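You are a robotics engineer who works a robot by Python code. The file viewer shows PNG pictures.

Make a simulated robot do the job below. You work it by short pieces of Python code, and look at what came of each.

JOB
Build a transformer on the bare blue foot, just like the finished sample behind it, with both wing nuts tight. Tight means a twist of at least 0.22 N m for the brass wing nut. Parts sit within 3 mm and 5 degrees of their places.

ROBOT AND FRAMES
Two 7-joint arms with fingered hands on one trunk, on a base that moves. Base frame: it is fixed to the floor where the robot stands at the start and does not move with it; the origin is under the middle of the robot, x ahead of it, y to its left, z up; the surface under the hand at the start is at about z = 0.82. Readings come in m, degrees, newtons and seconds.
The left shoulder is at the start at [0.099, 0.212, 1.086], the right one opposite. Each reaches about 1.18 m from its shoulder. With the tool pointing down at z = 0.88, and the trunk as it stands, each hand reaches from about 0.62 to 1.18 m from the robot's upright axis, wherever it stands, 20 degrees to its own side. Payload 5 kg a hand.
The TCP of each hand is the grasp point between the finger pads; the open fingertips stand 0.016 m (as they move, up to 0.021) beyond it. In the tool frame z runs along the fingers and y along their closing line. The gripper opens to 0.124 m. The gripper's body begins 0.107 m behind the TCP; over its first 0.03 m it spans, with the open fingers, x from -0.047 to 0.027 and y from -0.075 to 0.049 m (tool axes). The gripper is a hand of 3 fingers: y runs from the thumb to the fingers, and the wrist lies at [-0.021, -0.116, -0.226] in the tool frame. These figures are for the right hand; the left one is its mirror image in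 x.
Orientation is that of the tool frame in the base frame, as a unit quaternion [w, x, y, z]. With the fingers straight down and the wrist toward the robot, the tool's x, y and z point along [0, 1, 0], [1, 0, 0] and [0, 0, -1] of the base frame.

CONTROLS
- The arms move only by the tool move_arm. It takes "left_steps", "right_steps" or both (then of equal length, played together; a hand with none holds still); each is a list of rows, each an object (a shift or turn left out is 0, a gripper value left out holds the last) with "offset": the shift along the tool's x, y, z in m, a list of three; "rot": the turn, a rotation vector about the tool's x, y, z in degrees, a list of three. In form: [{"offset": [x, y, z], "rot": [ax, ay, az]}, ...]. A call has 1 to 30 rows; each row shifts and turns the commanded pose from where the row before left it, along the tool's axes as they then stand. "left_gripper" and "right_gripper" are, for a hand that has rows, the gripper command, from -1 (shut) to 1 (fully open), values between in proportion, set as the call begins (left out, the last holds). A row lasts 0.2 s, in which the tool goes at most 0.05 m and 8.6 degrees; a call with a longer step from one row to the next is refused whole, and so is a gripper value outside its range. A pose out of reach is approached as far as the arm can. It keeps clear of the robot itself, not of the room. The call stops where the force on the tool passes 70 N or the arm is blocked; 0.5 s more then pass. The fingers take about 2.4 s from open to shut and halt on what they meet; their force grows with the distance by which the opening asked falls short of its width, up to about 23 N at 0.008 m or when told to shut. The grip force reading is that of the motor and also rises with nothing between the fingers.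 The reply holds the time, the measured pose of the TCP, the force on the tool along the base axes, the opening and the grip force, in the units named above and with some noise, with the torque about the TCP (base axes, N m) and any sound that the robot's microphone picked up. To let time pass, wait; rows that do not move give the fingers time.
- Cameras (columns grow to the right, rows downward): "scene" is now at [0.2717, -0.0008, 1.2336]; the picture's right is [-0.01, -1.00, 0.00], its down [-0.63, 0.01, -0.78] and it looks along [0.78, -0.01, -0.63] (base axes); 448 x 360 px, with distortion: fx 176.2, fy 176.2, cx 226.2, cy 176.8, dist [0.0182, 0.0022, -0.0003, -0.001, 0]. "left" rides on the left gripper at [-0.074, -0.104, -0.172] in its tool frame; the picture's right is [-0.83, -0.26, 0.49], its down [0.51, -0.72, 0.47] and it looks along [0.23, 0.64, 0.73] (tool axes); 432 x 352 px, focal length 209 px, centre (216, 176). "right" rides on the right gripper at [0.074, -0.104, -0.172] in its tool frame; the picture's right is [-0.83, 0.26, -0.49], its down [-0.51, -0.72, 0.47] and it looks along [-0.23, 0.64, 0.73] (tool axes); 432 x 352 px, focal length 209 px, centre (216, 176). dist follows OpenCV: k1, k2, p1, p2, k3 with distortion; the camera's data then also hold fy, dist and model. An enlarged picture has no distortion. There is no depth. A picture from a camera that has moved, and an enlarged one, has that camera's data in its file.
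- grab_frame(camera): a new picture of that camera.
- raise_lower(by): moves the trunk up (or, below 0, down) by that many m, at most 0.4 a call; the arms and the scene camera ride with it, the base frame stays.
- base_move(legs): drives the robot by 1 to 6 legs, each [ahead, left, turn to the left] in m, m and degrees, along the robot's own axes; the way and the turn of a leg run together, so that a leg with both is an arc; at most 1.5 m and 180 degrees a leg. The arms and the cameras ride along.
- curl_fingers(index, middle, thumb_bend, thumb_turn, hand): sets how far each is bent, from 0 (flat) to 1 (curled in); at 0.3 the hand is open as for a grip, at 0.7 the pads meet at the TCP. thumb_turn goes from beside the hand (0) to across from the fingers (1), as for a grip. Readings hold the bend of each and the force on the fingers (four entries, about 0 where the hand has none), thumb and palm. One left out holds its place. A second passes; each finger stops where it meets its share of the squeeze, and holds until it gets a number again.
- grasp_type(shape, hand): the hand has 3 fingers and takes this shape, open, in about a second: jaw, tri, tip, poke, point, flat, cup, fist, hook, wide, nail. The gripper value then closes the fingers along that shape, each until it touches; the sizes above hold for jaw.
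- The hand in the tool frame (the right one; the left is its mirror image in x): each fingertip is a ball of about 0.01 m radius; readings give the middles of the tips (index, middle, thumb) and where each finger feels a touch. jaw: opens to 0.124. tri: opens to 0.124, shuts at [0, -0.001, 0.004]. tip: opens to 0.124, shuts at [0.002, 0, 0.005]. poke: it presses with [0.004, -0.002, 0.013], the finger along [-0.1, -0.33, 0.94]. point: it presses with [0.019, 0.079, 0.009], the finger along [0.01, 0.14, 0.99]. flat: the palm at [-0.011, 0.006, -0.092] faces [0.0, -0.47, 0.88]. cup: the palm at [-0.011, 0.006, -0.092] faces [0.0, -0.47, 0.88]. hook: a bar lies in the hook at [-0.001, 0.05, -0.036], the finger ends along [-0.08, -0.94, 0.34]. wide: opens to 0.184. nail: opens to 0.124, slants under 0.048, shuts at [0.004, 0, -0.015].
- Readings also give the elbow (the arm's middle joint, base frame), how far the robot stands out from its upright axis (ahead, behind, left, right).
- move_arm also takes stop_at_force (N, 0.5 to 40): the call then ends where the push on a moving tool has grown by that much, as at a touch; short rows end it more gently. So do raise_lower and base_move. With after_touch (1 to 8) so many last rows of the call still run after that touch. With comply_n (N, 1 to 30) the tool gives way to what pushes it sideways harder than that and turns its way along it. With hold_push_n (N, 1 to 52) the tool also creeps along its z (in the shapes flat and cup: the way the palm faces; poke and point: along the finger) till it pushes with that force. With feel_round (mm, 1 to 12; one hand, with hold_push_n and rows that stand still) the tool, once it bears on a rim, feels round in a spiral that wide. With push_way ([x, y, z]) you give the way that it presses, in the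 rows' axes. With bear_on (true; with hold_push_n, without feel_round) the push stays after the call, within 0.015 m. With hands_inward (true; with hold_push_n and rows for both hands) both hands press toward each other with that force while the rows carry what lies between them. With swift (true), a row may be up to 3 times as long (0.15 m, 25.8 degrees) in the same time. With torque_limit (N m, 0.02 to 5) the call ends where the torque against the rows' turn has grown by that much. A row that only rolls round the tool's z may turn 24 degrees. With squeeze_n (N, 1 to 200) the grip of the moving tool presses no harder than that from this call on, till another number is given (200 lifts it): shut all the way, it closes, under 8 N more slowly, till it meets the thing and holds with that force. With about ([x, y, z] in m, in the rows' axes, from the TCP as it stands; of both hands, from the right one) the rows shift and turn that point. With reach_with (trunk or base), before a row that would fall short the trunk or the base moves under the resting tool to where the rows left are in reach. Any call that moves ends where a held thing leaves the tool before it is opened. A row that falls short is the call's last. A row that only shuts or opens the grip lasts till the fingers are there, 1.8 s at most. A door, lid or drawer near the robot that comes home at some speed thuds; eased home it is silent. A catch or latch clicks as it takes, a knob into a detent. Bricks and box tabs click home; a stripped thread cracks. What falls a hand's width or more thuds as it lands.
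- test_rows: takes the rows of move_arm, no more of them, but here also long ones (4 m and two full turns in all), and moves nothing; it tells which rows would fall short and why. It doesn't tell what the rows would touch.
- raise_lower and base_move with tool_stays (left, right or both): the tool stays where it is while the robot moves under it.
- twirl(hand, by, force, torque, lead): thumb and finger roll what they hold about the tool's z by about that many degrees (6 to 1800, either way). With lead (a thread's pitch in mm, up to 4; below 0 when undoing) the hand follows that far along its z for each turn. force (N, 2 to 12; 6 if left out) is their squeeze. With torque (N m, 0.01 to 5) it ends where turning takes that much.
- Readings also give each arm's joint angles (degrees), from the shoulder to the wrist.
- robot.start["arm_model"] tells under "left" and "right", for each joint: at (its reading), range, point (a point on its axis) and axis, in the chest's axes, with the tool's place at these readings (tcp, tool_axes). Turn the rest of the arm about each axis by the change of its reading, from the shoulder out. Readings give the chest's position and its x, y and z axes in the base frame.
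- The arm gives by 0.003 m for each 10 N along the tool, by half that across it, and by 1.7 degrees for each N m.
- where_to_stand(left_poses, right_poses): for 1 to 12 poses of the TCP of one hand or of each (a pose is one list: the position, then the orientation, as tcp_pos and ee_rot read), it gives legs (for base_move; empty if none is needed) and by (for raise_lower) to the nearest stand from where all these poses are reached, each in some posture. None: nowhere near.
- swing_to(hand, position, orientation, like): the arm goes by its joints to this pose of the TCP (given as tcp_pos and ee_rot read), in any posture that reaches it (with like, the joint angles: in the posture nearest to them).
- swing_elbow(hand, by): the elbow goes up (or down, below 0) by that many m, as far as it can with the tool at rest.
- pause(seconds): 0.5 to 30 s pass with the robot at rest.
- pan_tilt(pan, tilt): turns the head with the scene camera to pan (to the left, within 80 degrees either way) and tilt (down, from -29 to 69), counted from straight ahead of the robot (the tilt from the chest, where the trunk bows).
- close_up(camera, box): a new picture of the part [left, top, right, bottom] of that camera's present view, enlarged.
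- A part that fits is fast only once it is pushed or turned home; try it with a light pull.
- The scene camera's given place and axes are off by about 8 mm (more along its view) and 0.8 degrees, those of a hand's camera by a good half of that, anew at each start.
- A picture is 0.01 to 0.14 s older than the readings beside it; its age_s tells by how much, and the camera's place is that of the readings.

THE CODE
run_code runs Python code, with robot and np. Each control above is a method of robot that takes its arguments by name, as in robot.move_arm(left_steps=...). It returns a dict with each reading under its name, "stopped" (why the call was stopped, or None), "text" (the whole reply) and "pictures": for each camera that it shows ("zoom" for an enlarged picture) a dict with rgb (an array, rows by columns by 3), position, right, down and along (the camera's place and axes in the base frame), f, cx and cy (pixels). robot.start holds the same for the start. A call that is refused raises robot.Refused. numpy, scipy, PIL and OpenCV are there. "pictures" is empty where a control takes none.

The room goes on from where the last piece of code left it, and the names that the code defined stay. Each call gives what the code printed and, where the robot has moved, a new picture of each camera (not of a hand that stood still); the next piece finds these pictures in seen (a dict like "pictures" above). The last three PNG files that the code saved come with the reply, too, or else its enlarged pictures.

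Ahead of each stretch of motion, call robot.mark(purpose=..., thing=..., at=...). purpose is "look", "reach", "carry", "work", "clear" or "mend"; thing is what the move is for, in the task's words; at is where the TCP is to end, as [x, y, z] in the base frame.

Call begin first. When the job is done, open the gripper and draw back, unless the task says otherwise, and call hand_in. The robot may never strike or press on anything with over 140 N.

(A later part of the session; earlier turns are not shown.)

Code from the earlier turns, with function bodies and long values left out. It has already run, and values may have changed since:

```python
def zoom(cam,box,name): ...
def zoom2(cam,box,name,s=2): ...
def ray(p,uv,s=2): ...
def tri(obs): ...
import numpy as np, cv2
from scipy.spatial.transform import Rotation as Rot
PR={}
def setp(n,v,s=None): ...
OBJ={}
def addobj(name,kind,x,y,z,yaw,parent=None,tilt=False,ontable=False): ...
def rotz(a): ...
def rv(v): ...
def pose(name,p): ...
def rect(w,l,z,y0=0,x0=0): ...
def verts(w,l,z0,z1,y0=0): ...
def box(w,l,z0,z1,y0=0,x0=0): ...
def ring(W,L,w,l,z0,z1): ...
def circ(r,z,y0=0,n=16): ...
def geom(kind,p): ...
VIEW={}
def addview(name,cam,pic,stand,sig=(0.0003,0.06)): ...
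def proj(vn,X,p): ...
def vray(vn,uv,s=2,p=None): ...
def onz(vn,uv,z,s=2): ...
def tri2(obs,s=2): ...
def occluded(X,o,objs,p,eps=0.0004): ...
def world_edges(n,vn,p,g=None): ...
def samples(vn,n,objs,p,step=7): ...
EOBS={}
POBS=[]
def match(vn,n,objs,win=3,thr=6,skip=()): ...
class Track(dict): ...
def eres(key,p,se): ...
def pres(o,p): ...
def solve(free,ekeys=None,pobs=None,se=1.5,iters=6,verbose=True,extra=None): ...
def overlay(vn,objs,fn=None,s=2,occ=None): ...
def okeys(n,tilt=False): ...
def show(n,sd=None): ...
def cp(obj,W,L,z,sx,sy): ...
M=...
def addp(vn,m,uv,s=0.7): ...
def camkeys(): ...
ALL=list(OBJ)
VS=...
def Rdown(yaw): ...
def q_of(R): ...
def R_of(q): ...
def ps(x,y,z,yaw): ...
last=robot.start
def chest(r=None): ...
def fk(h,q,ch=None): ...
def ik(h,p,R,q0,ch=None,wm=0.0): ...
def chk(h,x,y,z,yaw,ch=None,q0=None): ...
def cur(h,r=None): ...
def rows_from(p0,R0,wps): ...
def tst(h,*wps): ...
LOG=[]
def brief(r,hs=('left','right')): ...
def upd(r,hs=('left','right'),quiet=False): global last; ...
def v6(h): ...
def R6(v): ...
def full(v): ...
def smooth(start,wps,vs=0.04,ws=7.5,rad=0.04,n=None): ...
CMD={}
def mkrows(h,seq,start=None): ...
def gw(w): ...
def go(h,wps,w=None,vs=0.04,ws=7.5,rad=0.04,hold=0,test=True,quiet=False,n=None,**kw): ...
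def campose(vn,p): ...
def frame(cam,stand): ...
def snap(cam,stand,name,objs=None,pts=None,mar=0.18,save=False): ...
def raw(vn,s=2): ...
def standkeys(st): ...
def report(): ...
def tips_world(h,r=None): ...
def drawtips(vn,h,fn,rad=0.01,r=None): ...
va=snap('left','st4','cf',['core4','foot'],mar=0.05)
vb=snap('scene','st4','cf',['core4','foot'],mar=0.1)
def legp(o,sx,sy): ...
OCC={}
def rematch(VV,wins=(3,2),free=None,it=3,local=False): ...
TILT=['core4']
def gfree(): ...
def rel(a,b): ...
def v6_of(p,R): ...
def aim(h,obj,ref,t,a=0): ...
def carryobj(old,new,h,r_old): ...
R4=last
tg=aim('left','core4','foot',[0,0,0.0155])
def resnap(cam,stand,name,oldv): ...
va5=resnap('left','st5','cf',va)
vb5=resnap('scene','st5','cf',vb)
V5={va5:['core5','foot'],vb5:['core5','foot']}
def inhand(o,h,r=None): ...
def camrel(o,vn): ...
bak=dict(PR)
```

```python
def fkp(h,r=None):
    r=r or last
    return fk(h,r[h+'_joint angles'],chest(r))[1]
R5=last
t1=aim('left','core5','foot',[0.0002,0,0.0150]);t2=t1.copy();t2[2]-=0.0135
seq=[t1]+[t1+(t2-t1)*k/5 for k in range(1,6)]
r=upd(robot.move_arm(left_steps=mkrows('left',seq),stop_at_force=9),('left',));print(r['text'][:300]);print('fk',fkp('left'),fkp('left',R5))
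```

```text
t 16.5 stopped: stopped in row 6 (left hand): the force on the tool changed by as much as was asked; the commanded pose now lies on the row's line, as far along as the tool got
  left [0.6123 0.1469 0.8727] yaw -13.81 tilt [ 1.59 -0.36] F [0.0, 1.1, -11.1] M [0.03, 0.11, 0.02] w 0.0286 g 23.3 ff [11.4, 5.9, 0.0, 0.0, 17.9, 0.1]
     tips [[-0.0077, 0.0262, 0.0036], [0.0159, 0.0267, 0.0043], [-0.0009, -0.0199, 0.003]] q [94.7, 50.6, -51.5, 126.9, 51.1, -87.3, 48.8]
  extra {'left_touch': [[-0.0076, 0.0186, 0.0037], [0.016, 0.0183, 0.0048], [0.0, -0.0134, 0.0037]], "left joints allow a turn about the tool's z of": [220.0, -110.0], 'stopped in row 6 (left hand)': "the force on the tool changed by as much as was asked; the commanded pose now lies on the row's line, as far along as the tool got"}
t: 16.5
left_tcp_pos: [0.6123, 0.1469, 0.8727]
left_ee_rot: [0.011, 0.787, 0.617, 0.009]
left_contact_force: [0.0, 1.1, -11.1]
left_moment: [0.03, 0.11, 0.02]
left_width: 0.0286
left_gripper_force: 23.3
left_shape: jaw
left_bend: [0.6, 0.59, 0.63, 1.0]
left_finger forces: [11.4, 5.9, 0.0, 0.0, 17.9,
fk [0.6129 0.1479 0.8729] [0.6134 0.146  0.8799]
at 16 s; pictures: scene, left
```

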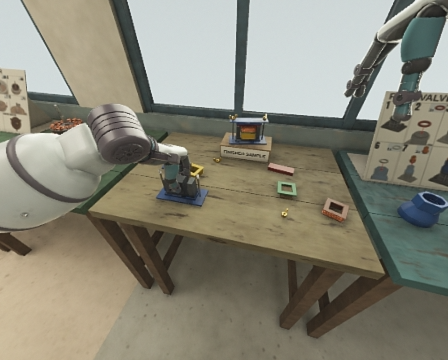

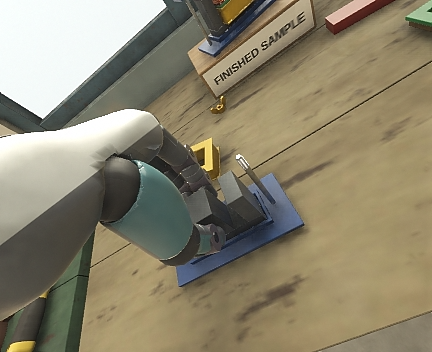

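```python
carryobj('core5','core6','left',R5);R6_=last
va6=resnap('left','st6','cf',va5);vb6=resnap('scene','st6','cf',vb5)
VIEW[vb6]['masks']=[[(x+3,y+18) for x,y in VIEW[vb5]['masks'][0]]]
OCC[va6]=OCC[vb6]=['core6','foot'];V6={va6:['core6','foot'],vb6:['core6','foot']}
sd=rematch(V6,(5,4,3,2),free=okeys('core6',True)+standkeys('st6'),local=True);rel('core6','foot');camrel('core6',va6)
overlay(va6,['core6','foot'],'o0');overlay(vb6,['core6','foot'],'o1')
```

```text
edge med px 0.29979841901224696 n 747
edge med px 0.2491642717573539 n 751
edge med px 0.24201027382272805 n 747
edge med px 0.23817849829570029 n 746
core6 in foot [-0.01  0.19  8.57] rot [-0.3  -0.56  0.09]
core6 in cam [ 10.46  59.93 242.05]
at 16 s; pictures: o0.png, o1.png
```

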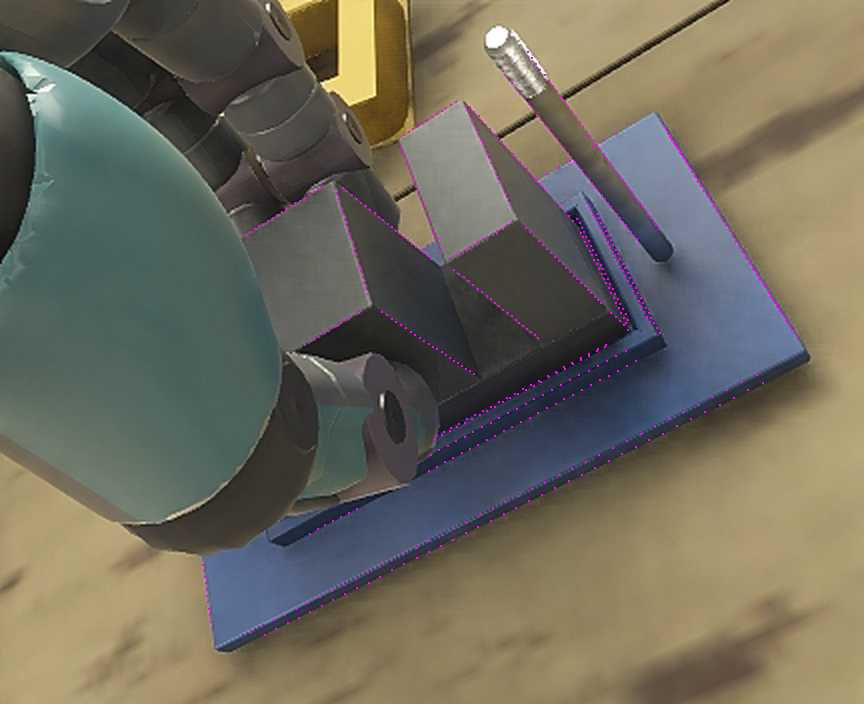

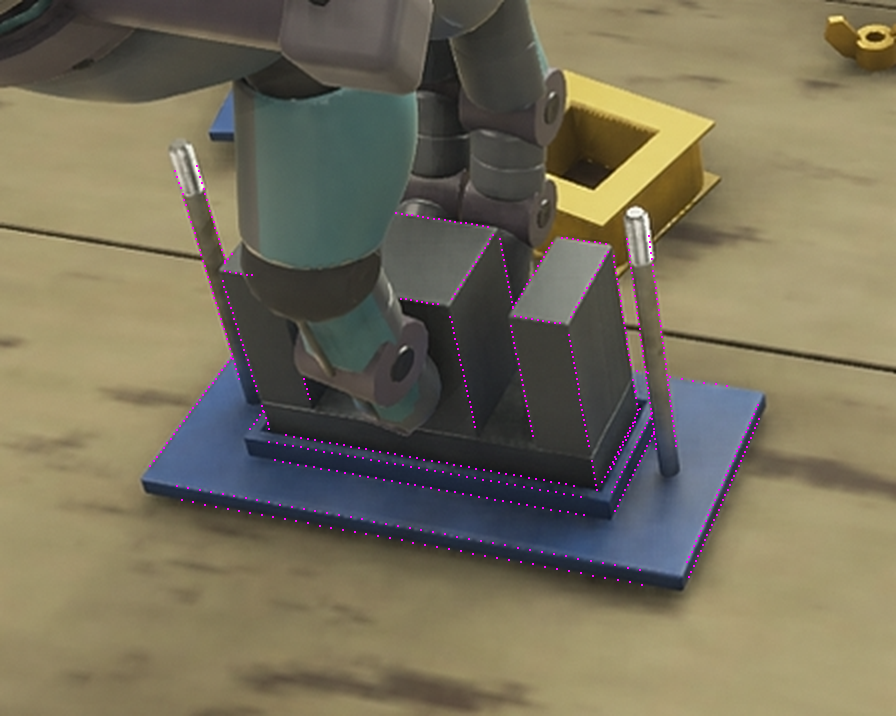

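```python
BIAS={'left':np.array([0.0002,-0.001,0.0002]),'right':np.array([0.0004,-0.0009,-0.0009])}
def best(h,r=None):
    r=r or last
    return 0.5*(np.array(r[h+'_tcp_pos'])+fkp(h,r)+BIAS[h])
def rebase(h):
    v=v6(h);v[:3]=best(h);CMD[h]=v;return v.copy()
c=rebase('left');c[2]-=0.006
r=go('left',[c],n=3,hold=2,test=False)
```

```text
t 17.5 stopped: None
  left [0.6114 0.147  0.8728] yaw -13.81 tilt [ 1.68 -0.28] F [1.7, -0.5, -1.0] M [0.04, 0.11, 0.01] w 0.0286 g 23.0 ff [13.0, 7.2, 0.0, 0.0, 18.7, 0.0]
     tips [[-0.0077, 0.0262, 0.0036], [0.0159, 0.0267, 0.0043], [-0.0009, -0.0199, 0.003]] q [94.4, 50.6, -51.5, 126.9, 50.9, -87.1, 48.7]
  extra {'left_mean force': [0.88, -0.1, -2.34], 'left_touch': [[-0.0079, 0.0203, 0.0045], [0.0164, 0.0202, 0.005], [0.0011, -0.0127, 0.004]], 'right_mean force': [0.1, 0.06, -0.03], "left joints allow a turn about the tool's z of": [220.0, -110.0]}
  cmd-meas mm [ 1.3 -0.1 -5.9] [ 0.   -0.07  0.09]
at 18 s; pictures: scene
```

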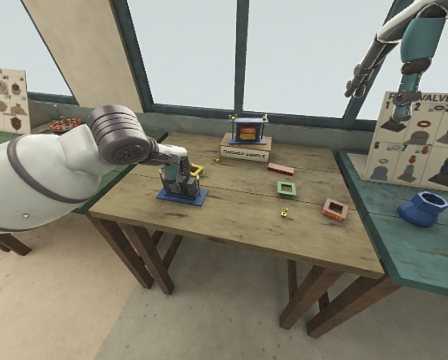

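```python
print('fk',fkp('left'),fkp('left',R6_),last['chest position'],R6_['chest position'])
carryobj('core6','core7','left',R6_);R7=last
va7=resnap('left','st7','cf',va6);vb7=resnap('scene','st7','cf',vb6)
OCC[va7]=OCC[vb7]=['core7','foot'];V7={va7:['core7','foot'],vb7:['core7','foot']}
sd=rematch(V7,(5,4,3,2),free=okeys('core7',True)+standkeys('st7'),local=True);rel('core7','foot');camrel('core7',va7)
print('sample core bottom',PR['Sstrap.z']+PR['lh']-PR['bh']-PR['H'],PR['Sstrap.z'])
SS=['Score','Syel','Sgreen','Scop','Sbar']
SV={v:SS for v in ('s_sample2','l_sample','r_sample','st1_s_Sfoot','st1_l_Sfoot','st1_r_Sfoot')}
sd=rematch(SV,(3,2),free=[n+'.z' for n in SS],local=True)
print({n:round(PR[n+'.z']*1000,1) for n in SS})
for k in list(EOBS):
    if k[1] in SS: EOBS.pop(k)
overlay('s_sample2',[n for n in ALL if n[0]=='S'],'o1');overlay(va7,['core7','foot'],'o0')
```

```text
fk [0.6114 0.1457 0.8707] [0.6129 0.1479 0.8729] [0.0058, -0.0006, 1.0987] [0.0073, 0.0012, 1.0988]
edge med px 0.3718756074823133 n 735
edge med px 0.2757841890909914 n 730
edge med px 0.2645974547594073 n 728
edge med px 0.2563159652257444 n 728
core7 in foot [-0.3   0.19  7.84] rot [-0.14  0.44  0.08]
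core7 in cam [ 10.31  60.33 241.81]
sample core bottom 0.008858230794604703 0.07835229303522104
edge med px 0.5264824151972897 n 1307
pt rms 0.9044515848306987
edge med px 0.38890166792706193 n 1251
pt rms 0.9044515848306987
{'Score': 6.1, 'Syel': 22.3, 'Sgreen': 46.4, 'Scop': 49.2, 'Sbar': 70.4}
at 18 s; pictures: o1.png, o0.png
```

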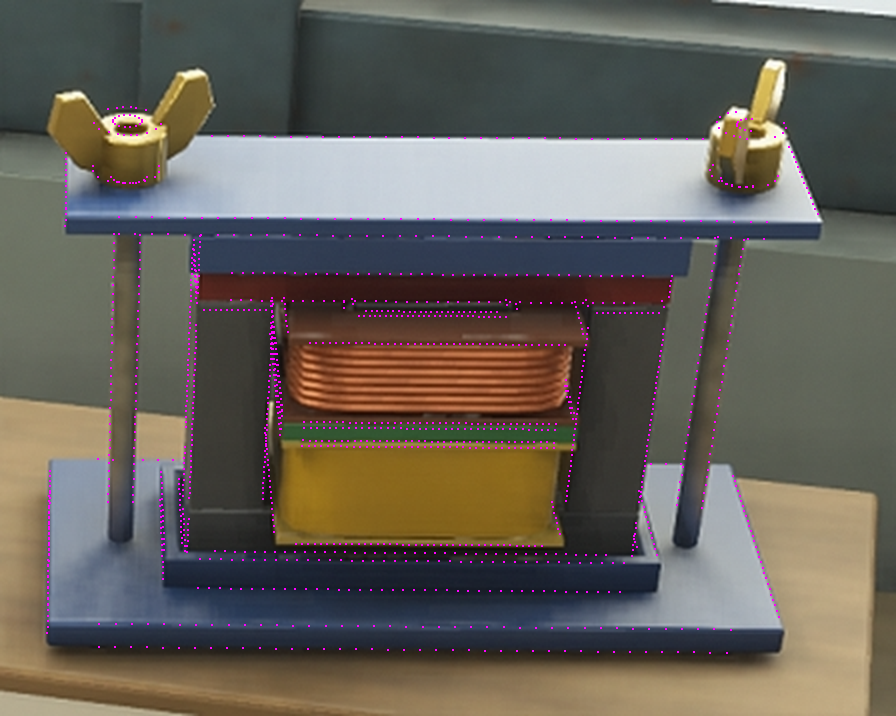

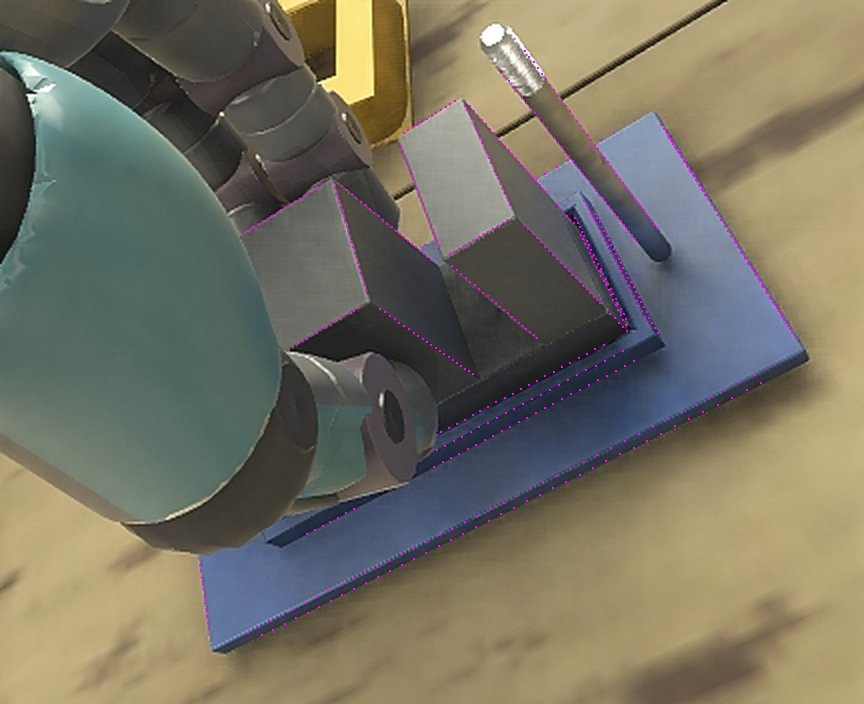

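```python
robot.mark(purpose='clear',thing='E core',at=[0.612,0.147,0.93])
r=go('left',[CMD['left']],w=0.06,n=1,test=False,quiet=True)
c=rebase('left')
def tcp_for(obj,z,dx=0.0,dy=0.0,da=0):
    R,t=pose(obj,PR);yaw=np.degrees(np.arctan2(R[1,0],R[0,0]))+da;Rt=Rdown(yaw)
    p=t-Rt@np.array([dx,dy,0]);return np.array([p[0],p[1],z,yaw,0,0])
tg=tcp_for('yel',0.875,0.002)
robot.mark(purpose='reach',thing='yellow coil',at=tg[:3].tolist())
r=go('left',[(c[0],c[1],0.945,c[3]),(tg[0],tg[1],0.945,tg[3]),tg],w=0.084,vs=0.035,rad=0.03)
```

```text
t 22.7 stopped: None
  left [0.7295 0.1285 0.8686] yaw -28.92 tilt [-0.02  0.26] F [0.7, -0.5, 0.4] M [0.02, 0.0, 0.0] w 0.0835 g 0.0 ff [0.0, 0.0, 0.0, 0.0, 0.0, 0.0]
     tips [[-0.0083, 0.0511, 0.0048], [0.0148, 0.0512, 0.005], [0.0005, -0.0543, 0.0039]] q [98.6, 41.9, -51.9, 105.1, 59.4, -78.6, 22.7]
  extra {"left joints allow a turn about the tool's z of": [190.0, -150.0]}
  cmd-meas mm [-1.5 -1.4  6.4] [ 0.17 -0.26 -0.02]
at 23 s; pictures: scene, left
```

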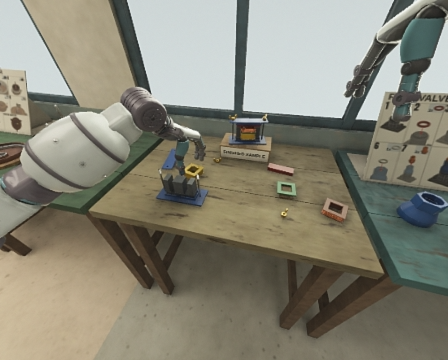

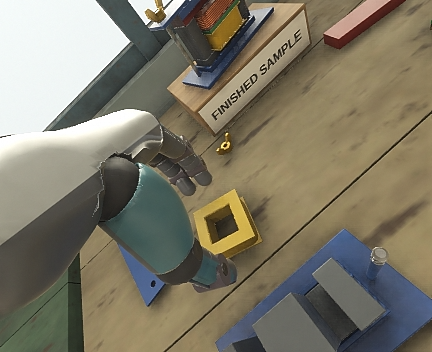

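```python
for l in LOG[-5:]: print(l['t'],l['left_tcp_pos'],fkp('left',l),l['left_contact_force'],l['left_width'],l['chest position'])
addobj('coreF','core',0,0,0.0075,0,parent='foot');TILT.append('coreF')
ALL=[n for n in ALL if n!='core']+['coreF']
a=snap('left','st8','yel',['yel'],mar=0.3);b=snap('left','st8','cf',['foot','coreF'],mar=0.0);c_=snap('scene','st8','cf',['foot','coreF'],mar=0.1)
n1=snap('left','st8','nut1',['nut1'],mar=1.5)
overlay(a,['yel'],'o0');overlay(b,['foot','coreF'],'o1');overlay(n1,['nut1'],'o2')
```

```text
14.8 [0.6126, 0.1461, 0.88] [0.6134 0.146  0.8799] [0.4, -0.3, -10.9] 0.0298 [0.0075, 0.0009, 1.0988]
16.5 [0.6123, 0.1469, 0.8727] [0.6129 0.1479 0.8729] [0.0, 1.1, -11.1] 0.0286 [0.0073, 0.0012, 1.0988]
17.5 [0.6114, 0.147, 0.8728] [0.6114 0.1457 0.8707] [1.7, -0.5, -1.0] 0.0286 [0.0058, -0.0006, 1.0987]
20.5 [0.6114, 0.1469, 0.8725] [0.6104 0.1454 0.8722] [-0.3, -0.3, -1.6] 0.0606 [0.0055, -0.0006, 1.0987]
22.7 [0.7295, 0.1285, 0.8686] [0.7303 0.129  0.8692] [0.7, -0.5, 0.4] 0.0835 [0.0062, 0.0001, 1.0996]
at 23 s; pictures: o0.png, o1.png, o2.png
```

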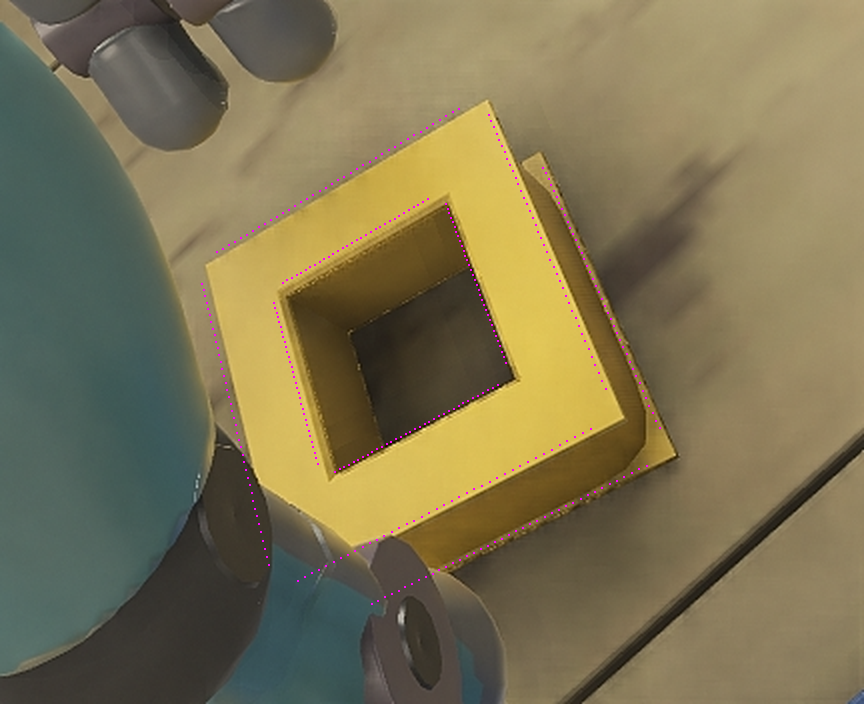

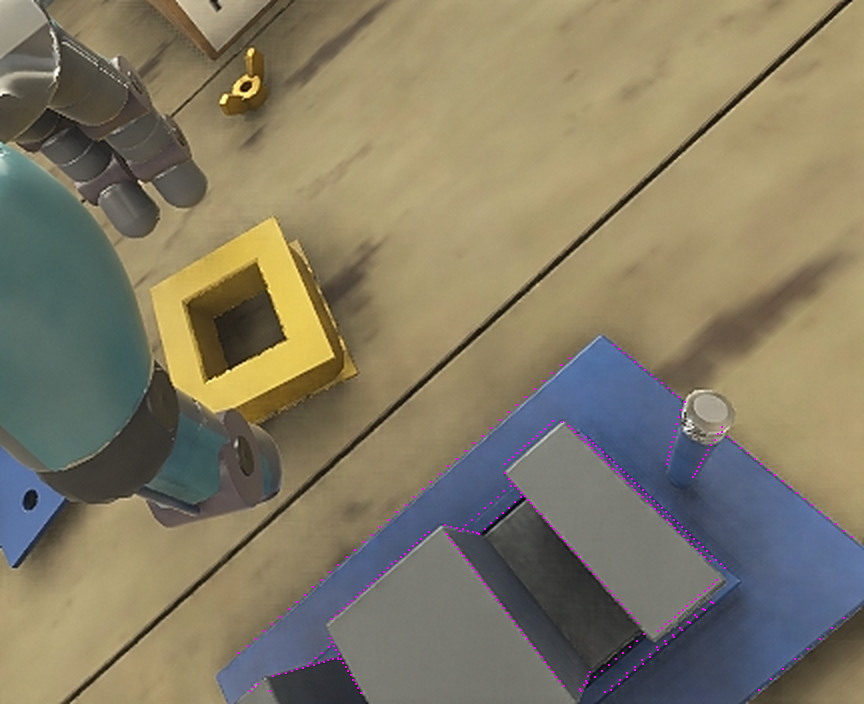

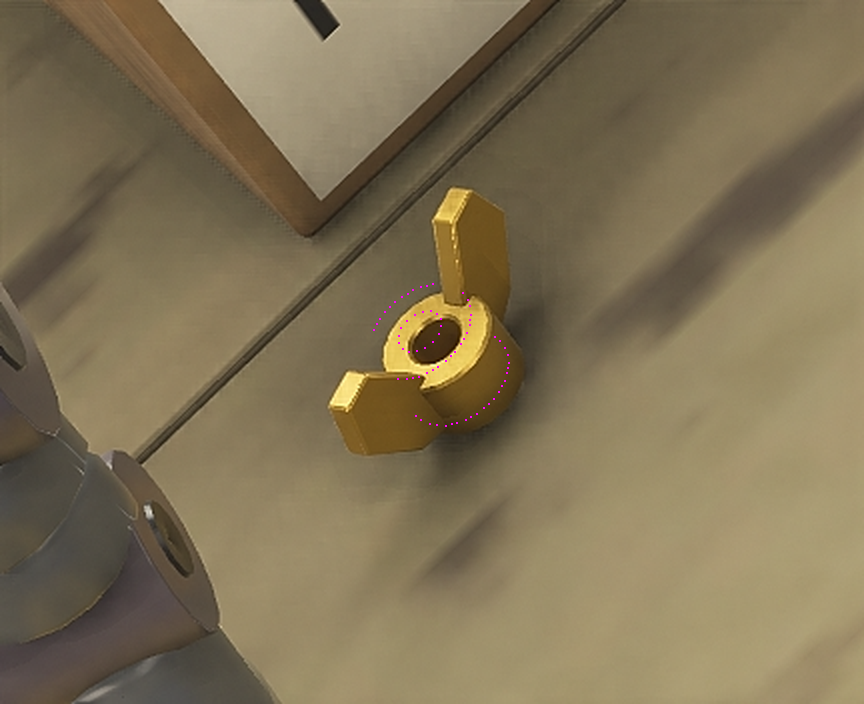

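```python
for m,uv in ((cp('yel','yW','yL',['yh'],1,1),(205,266)),(cp('yel','yW','yL',['yh'],1,-1),(490,99)),(cp('yel','yW','yL',['yh'],-1,-1),(624,418)),(cp('yel','yW','yL',[],-1,-1),(679,457)),(M['nut1'],None)):
    if uv: addp(a,m,uv,1.0)
addp(n1,M['nut1'],(435,340),1.0);addp(b,M['studR'],(710,411),1.0)
VIEW[a]['masks']=[[(0,0),(110,150),(215,400),(265,485),(400,530),(500,600),(510,704),(0,704)]]
VIEW[c_]['masks']=[]
OBJ['nut1']['ontable']=True;PR['nut1.a']=PR['nut2.a']=0;PR['nut1.a']=10;PR['nut2.a']=47
sd=solve(gfree(),iters=3)
V8={a:['yel'],b:['foot','coreF'],c_:['foot','coreF']}
sd=rematch(V8,(4,3,2));VS.update(V8)
report();rel('coreF','foot');print({k:round(PR[k]*(1000 if k[-2]=='t' else 1),2) for k in standkeys('st8')})
overlay(a,['yel'],'o0');overlay(c_,['foot','coreF'],'o1');overlay(n1,['nut1'],'o2')
```

```text
edge med px 0.2519061848183348 n 11781
pt rms 0.9080870647105846
edge med px 0.2515495499762227 n 12591
pt rms 0.9172906246903747
edge med px 0.24975588686336164 n 12594
pt rms 0.921910363989163
edge med px 0.24913144644066906 n 12592
pt rms 0.9224419314187758
{'zt': 820.5, 'fw': 71.4, 'fl': 155.4, 'fh': 5.6, 'rw': 41.6, 'rl': 105.6, 'rh': 7.3, 'iw': 35.3, 'il': 97.8, 'sy': 62.0, 'sh': 96.7, 'sr': 2.7, 'T': 31.6, 'L': 95.6, 'H': 62.1, 'leg': 15.6, 'mid': 31.6, 'yoke': 15.3, 'bh': 15.5, 'yW': 60.0, 'yL': 60.0, 'yw': 34.7, 'yl': 34.9, 'yh': 22.8, 'cW': 59.8, 'cL': 59.5, 'cw': 35.1, 'cl': 35.2, 'ch': 18.9, 'ft': 1.2, 'gW': 59.9, 'gL': 59.7, 'gw': 34.7, 'gl': 34.8, 'gh': 4.2, 'pw': 39.7, 'pl': 149.7, 'pt': 3.6, 'lh': 8.2, 'll': 96.0, 'lt': 2.0, 'hr': 3.8, 'nr': 7.0, 'nh': 10.0, 'ni': 3.0, 'wr': 17.0, 'wh': 21.0, 'wt': 3.0}
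foot [0.6156 0.1485 0.8205] yaw -13.27 up [0. 0.] [0.46, 0.45, 0.0, 0.12, 0.0, 0.0]
core [0.6162 0.3066 0.8205] yaw -81.38 up [0. 0.] [0.46, 0.45, 0.0, 0.13, 0.0, 0.0]
yel [0.7286 0.1285 0.8205] yaw -28.83 up [0. 0.] [0.49, 0.47, 0.0, 0.15, 0.0, 0.0]
strap [0.8249 0.2333 0.8205] yaw -91.90 up [0. 0.] [0.51, 0.54, 0.0, 0.13, 0.0, 0.0]
bar [ 0.7467 -0.2096  0.8205] yaw -24.80 up [0. 0.] [1.01, 0.76, 0.0, 0.16, 0.0, 0.0]
green [ 0.6291 -0.1993  0.8348] yaw -13.43 up [0. 0.] [0.98, 0.73, 2.07, 0.15, 0.0, 0.0]
cop [ 0.5426 -0.3214  0.8205] yaw -36.27 up [0. 0.] [1.22, 0.91, 0.0, 0.14, 0.0, 0.0]
nut1 [0.8087 0.0398 0.8205] yaw 0.00 up [0. 0.] [0.73, 0.63, 0.0, 30.0, 0.0, 0.0]
nut2 [ 0.5282 -0.167   0.8205] yaw 0.00 up [0. 0.] [0.96, 0.78, 0.0, 30.0, 0.0, 0.0]
core4 [0.6153 0.1529 0.8465] yaw -12.13 up [ 2.08 -0.54] [0.55, 0.48, 2.1, 0.21, 0.16, 0.21]
core5 [0.6162 0.1467 0.8362] yaw -13.59 up [0.  0.2] [0.58, 0.48, 2.12, 0.24, 0.18, 0.24]
core6 [0.6157 0.1487 0.8289] yaw -13.16 up [-0.4   0.43] [0.59, 0.49, 2.14, 0.25, 0.21, 0.28]
core7 [0.6154 0.1488 0.8281] yaw -13.17 up [0.55 0.05] [0.8, 0.49, 2.14, 0.25, 0.24, 0.47]
coreF [0.6157 0.1492 0.8278] yaw -13.67 up [ 0.22 -0.34] [0.4, 0.27, 0.26, 0.17, 0.25, 0.4]
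{'scene.t0': -0.0034, 'scene.r0': -0.4272, 'scene.t1': -0.0064, 'scene.r1': -0.2599, 'scene.t2': -0.004, 'scene.r2': -0.1019, 'scene.f': -0.0013, 'left.t0': 0.0048, 'left.r0': -0.0707, 'left.t1': 0.0023, 'left.r1': 0.1273, 'left.t2': 0.0009, 'left.r2': 0.2131, 'left.f': -0.0036, 'right.t0': -0.0036, 'right.r0': 0.2826, 'right.t1': -0.0002, 'right.r1': 0.0962, 'right.t2': -0.0051, 'right.r2': 0.0954, 'right.f': -0.0009} 0.0001095509317314958 -0.00019684231520349327 0.04205121167129372
coreF in foot [-0.09  0.71  7.33] rot [ 0.28  0.29 -0.4 ]
{'st8.left.t0': -0.39, 'st8.left.r0': 0.02, 'st8.left.t1': -0.22, 'st8.left.r1': -0.08, 'st8.left.t2': -0.66, 'st8.left.r2': -0.08, 'st8.scene.t0': -0.03, 'st8.scene.r0': -0.01, 'st8.scene.t1': 0.01, 'st8.scene.r1': 0.0, 'st8.scene.t2': 0.16, 'st8.scene.r2': 0.01}
at 23 s; pictures: o0.png, o1.png, o2.png
```

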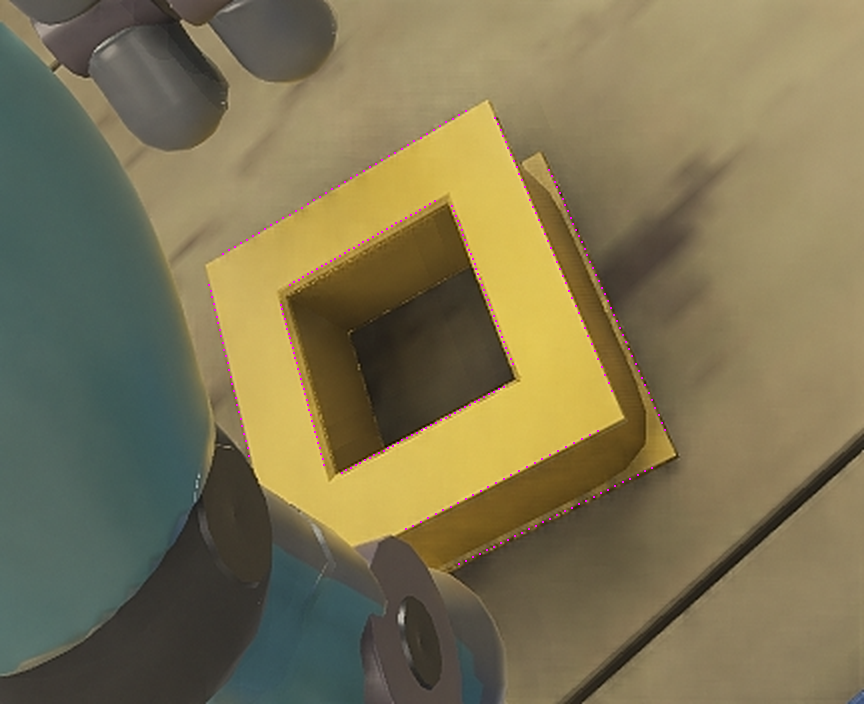

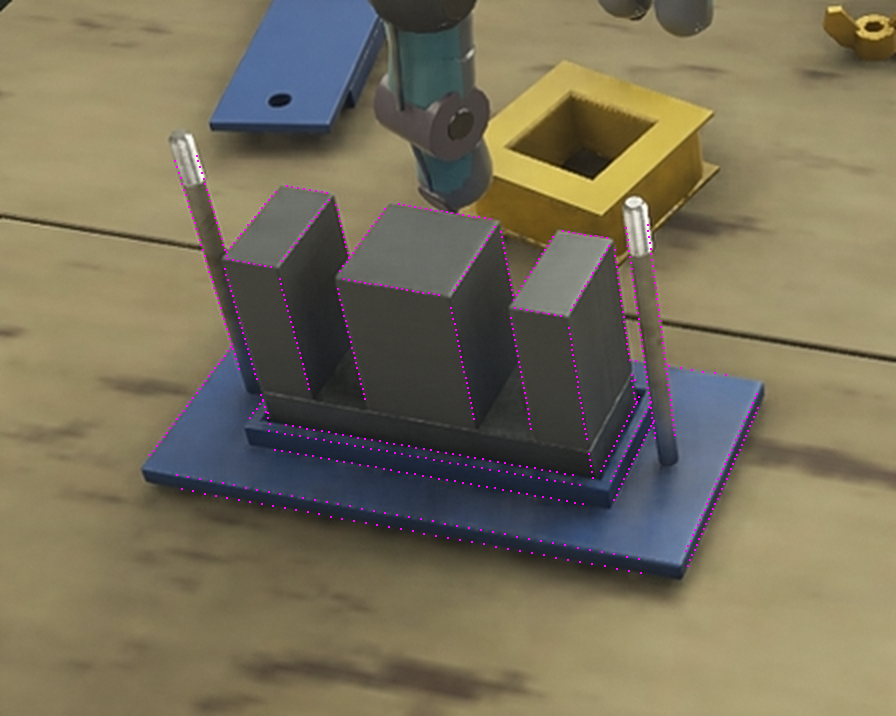

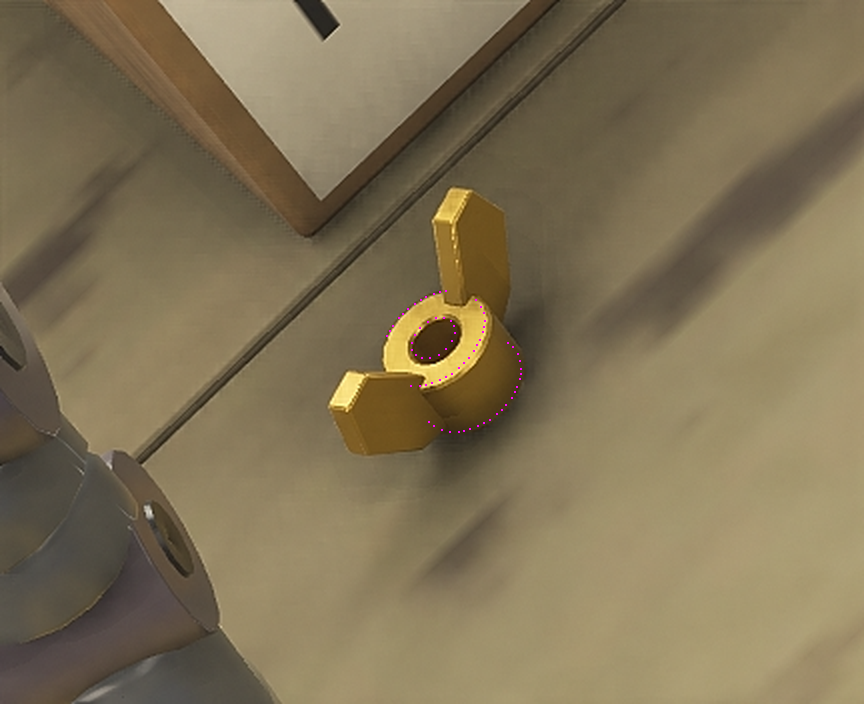

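```python
rebase('left')
tg=tcp_for('yel',0.840,0.002,0.0)
robot.mark(purpose='reach',thing='yellow coil',at=tg[:3].tolist())
r=go('left',[tg],vs=0.02)
r=go('left',[CMD['left']],w=0,n=1,test=False,squeeze_n=16)
a=snap('left','st9','yel',['yel'],mar=0.3);b=snap('scene','st9','yel',['yel'],mar=0.8)
overlay(a,['yel'],'o0');overlay(b,['yel'],'o1')
```

```text
t 24.6 stopped: None
  left [0.7272 0.1285 0.8392] yaw -28.82 tilt [-0.08 -0.31] F [0.4, -0.2, 0.5] M [0.0, 0.02, 0.02] w 0.0835 g 0.0 ff [0.1, 0.1, 0.0, 0.1, 0.0, 0.0]
     tips [[-0.0083, 0.0511, 0.0048], [0.0148, 0.0512, 0.005], [0.0005, -0.0543, 0.0039]] q [96.0, 42.2, -52.2, 105.3, 57.9, -76.3, 22.7]
  extra {"left joints allow a turn about the tool's z of": [190.0, -150.0]}
  cmd-meas mm [ 0.4 -1.8  0.8] [-0.01  0.31 -0.08]
t 26.4 stopped: None
  left [0.7271 0.1285 0.8389] yaw -28.92 tilt [-0.08 -0.31] F [0.7, 0.8, -1.4] M [0.0, -0.01, 0.01] w 0.0546 g 16.0 ff [9.2, 5.5, 0.0, 0.1, 14.4, 0.0]
     tips [[-0.0085, 0.0357, 0.0053], [0.0149, 0.0357, 0.0056], [0.0003, -0.0391, 0.0029]] q [96.0, 42.2, -52.2, 105.4, 57.9, -76.2, 22.7]
  extra {'left_mean force': [-0.02, 0.29, 0.2], 'left_touch': [[-0.0087, 0.0282, 0.0047], [0.0146, 0.0289, 0.0054], [-0.0003, -0.0308, 0.002]], 'right_mean force': [0.04, -0.05, -0.28], "left joints allow a turn about the tool's z of": [190.0, -150.0]}
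  cmd-meas mm [ 0.5 -1.8  1.1] [ 0.09  0.31 -0.08]
at 26 s; pictures: scene, left, o0.png, o1.png
```

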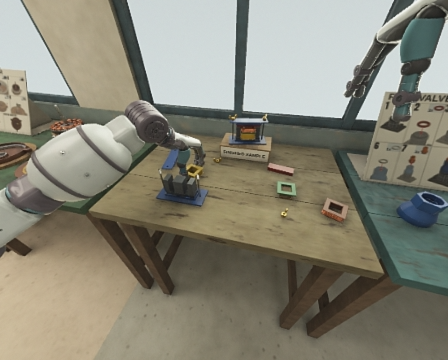

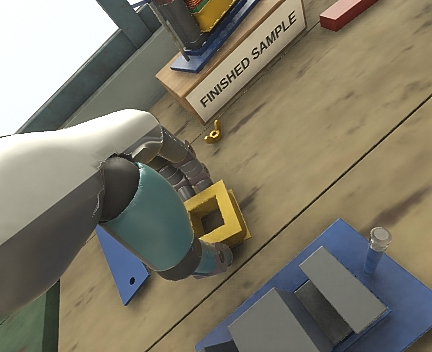

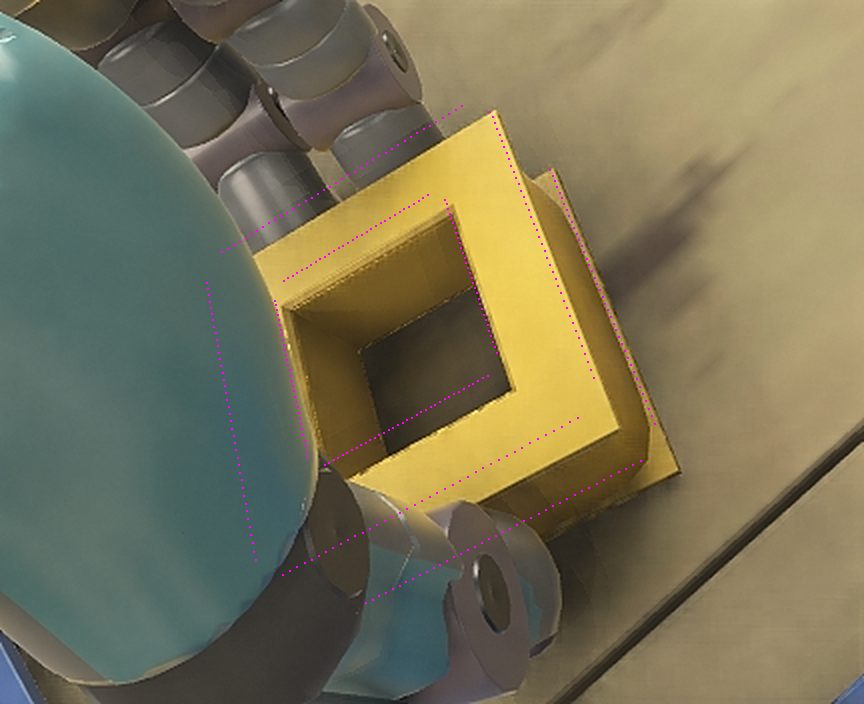

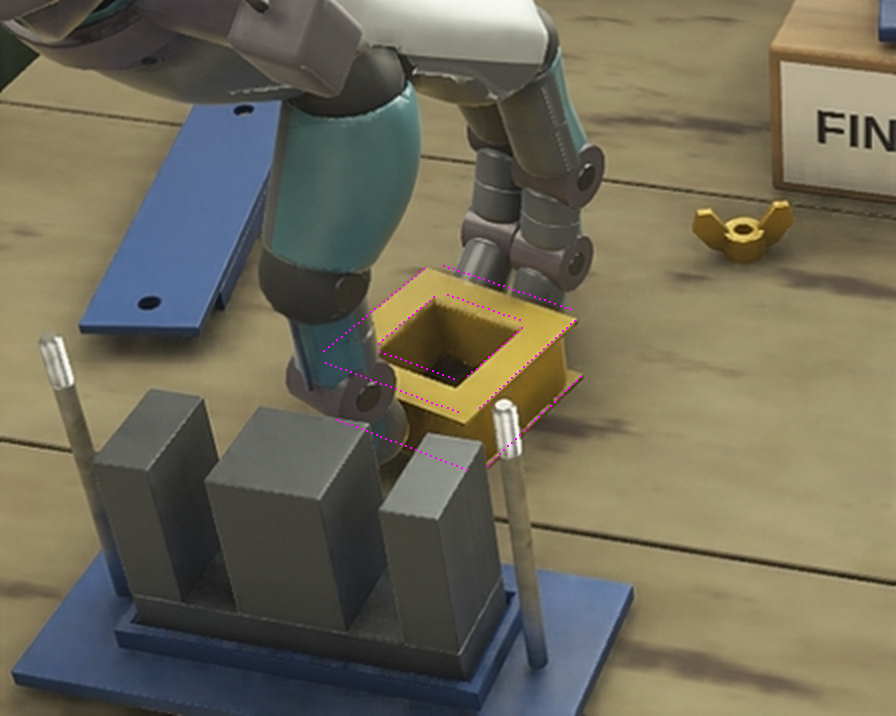

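```python
p,R=cur('left');addobj('yel9','yel',*(best('left')+R@np.array([0.001,-0.002,0.0]))[:2],PR['zt'],-28.8);TILT.append('yel9')
for m,uv in ((cp('yel9','yW','yL',['yh'],1,-1),(497,110)),(cp('yel9','yW','yL',['yh'],-1,-1),(620,429)),(cp('yel9','yW','yL',[],-1,-1),(681,472)),(cp('yel9','yW','yL',[],1,-1),(553,168)),(cp('yel9','yw','yl',['yh'],1,-1),(454,204)),(cp('yel9','yw','yl',['yh'],-1,-1),(515,391)),(cp('yel9','yw','yl',['yh'],1,1),(281,306))): addp(a,m,uv,1.0)
VIEW[a]['masks']=[[(0,0),(120,70),(250,250),(325,455),(420,500),(480,495),(565,570),(560,660),(520,704),(0,704)]];AY=a
VIEW[b]['masks']=[[(250,100),(420,80),(375,300),(400,400),(500,400),(520,500),(250,500)]]
OCC[a]=OCC[b]=['yel9']
solve(okeys('yel9',True),ekeys=[],pobs=[o for o in POBS if o[0]==a])
sd=rematch({a:['yel9'],b:['yel9']},(4,3,2),free=okeys('yel9',True)+standkeys('st9'),local=True);show('yel9',sd);inhand('yel9','left');camrel('yel9',a)
R9=last
tg=aim('left','yel9','coreF',[0,0,PR['H']+0.006]);print(tg)
robot.mark(purpose='carry',thing='yellow coil',at=[float(tg[0]),float(tg[1]),0.862])
c=CMD['left']
r=go('left',[(c[0],c[1],0.94,c[3]),np.r_[tg[:2],0.94,tg[3:]],tg],vs=0.03,rad=0.03)
carryobj('yel9','yel10','left',R9);R10=last
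a=snap('left','st10','yc',['yel10','coreF'],mar=0.15);b=snap('scene','st10','yc',['yel10','foot'],mar=0.1)
OCC[a]=OCC[b]=['yel10','coreF','foot']
overlay(a,OCC[a],'o0');overlay(b,OCC[a],'o1')
```

```text
pt rms 0.3995460490941633
edge med px 0.18352673088240892 n 185
pt rms 0.5105457599250717
edge med px 0.1492433668291114 n 184
pt rms 0.5143882368708396
edge med px 0.14473914653494452 n 183
pt rms 0.5124964624022601
yel9 [0.7252 0.1299 0.82  ] yaw -28.92 up [-0.1  -0.26] [0.74, 0.59, 0.73, 0.2, 0.26, 0.33]
yel9 in tool [ 0.43 -2.35 18.88]
yel9 in cam [  0.44  51.13 222.01]
[  0.6192   0.1463   0.9159 -13.5827   0.063    0.2492]
t 28.9 stopped: None
  left [0.6199 0.1449 0.9156] yaw -13.49 tilt [0.09 0.07] F [0.5, -0.5, -2.1] M [0.04, 0.0, 0.02] w 0.0539 g 15.8 ff [9.3, 6.1, 0.0, 0.0, 15.4, 0.1]
     tips [[-0.0086, 0.0355, 0.0051], [0.0149, 0.0357, 0.0056], [-0.0008, -0.0399, 0.0047]] q [98.6, 48.2, -49.5, 124.3, 55.6, -92.1, 47.5]
  extra {'left_touch': [[-0.009, 0.028, 0.0048], [0.015, 0.0279, 0.0051], [-0.0012, -0.0316, 0.0044]], "left joints allow a turn about the tool's z of": [220.0, -120.0]}
  cmd-meas mm [-0.7  1.4  0.3] [-0.1  -0.01  0.34]
at 29 s; pictures: scene, left, o0.png, o1.png
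```

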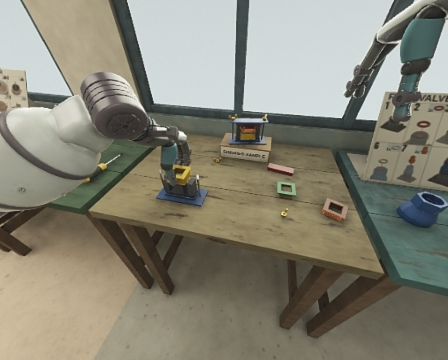

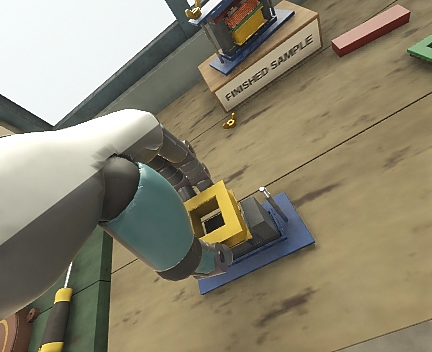

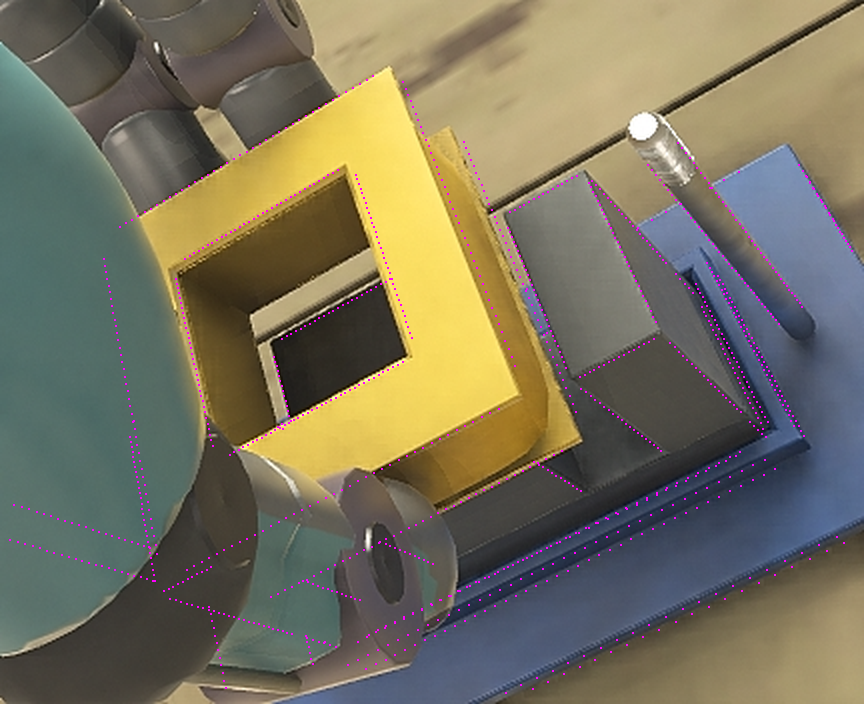

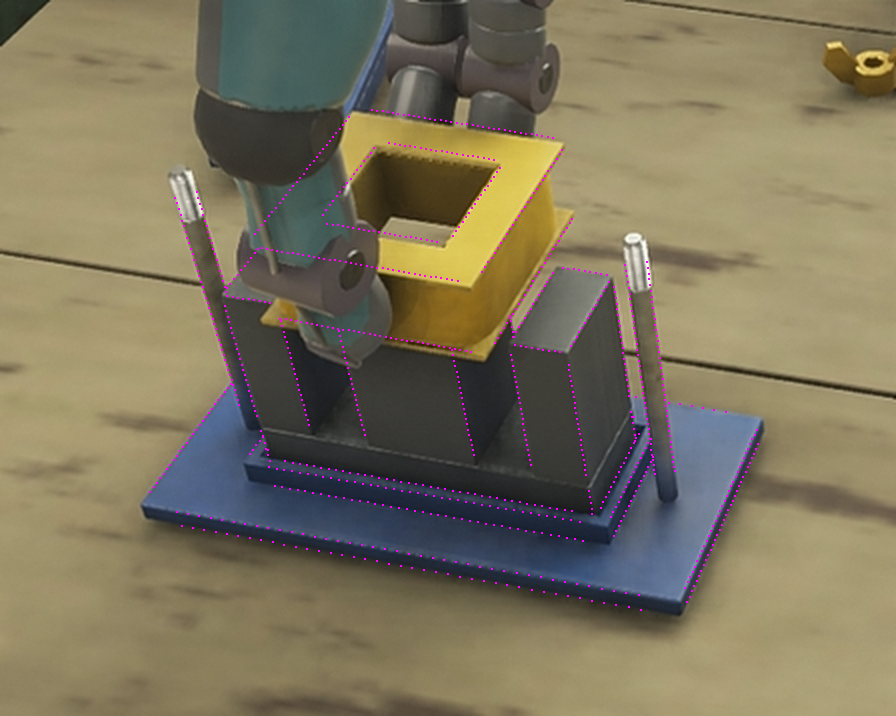

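```python
VIEW[a]['masks']=[[(0,0),(60,60),(140,215),(215,420),(330,480),(380,465),(460,550),(450,640),(400,704),(0,704)]]
VIEW[b]['masks']=[[(195,0),(390,0),(345,150),(385,240),(395,330),(360,370),(295,340),(235,270),(195,140)]]
sd=rematch({a:OCC[a],b:OCC[a]},(5,4,3,2),free=okeys('yel10',True)+standkeys('st10'),local=True);show('yel10',sd);rel('yel10','coreF');camrel('yel10',a)
overlay(a,OCC[a],'o0');overlay(b,OCC[a],'o1')
```

```text
edge med px 0.3144753983928834 n 934
edge med px 0.2584620908841583 n 932
edge med px 0.24649206379688907 n 930
edge med px 0.24188610789637127 n 929
yel10 [0.6186 0.1471 0.8949] yaw -13.38 up [-0.09 -0.41] [0.31, 0.15, 0.34, 0.24, 0.3, 0.27]
yel10 in coreF [ 2.99 -0.99 67.14] rot [ 0.14 -0.28  0.29]
yel10 in cam [  0.92  51.43 222.38]
at 29 s; pictures: o0.png, o1.png
```

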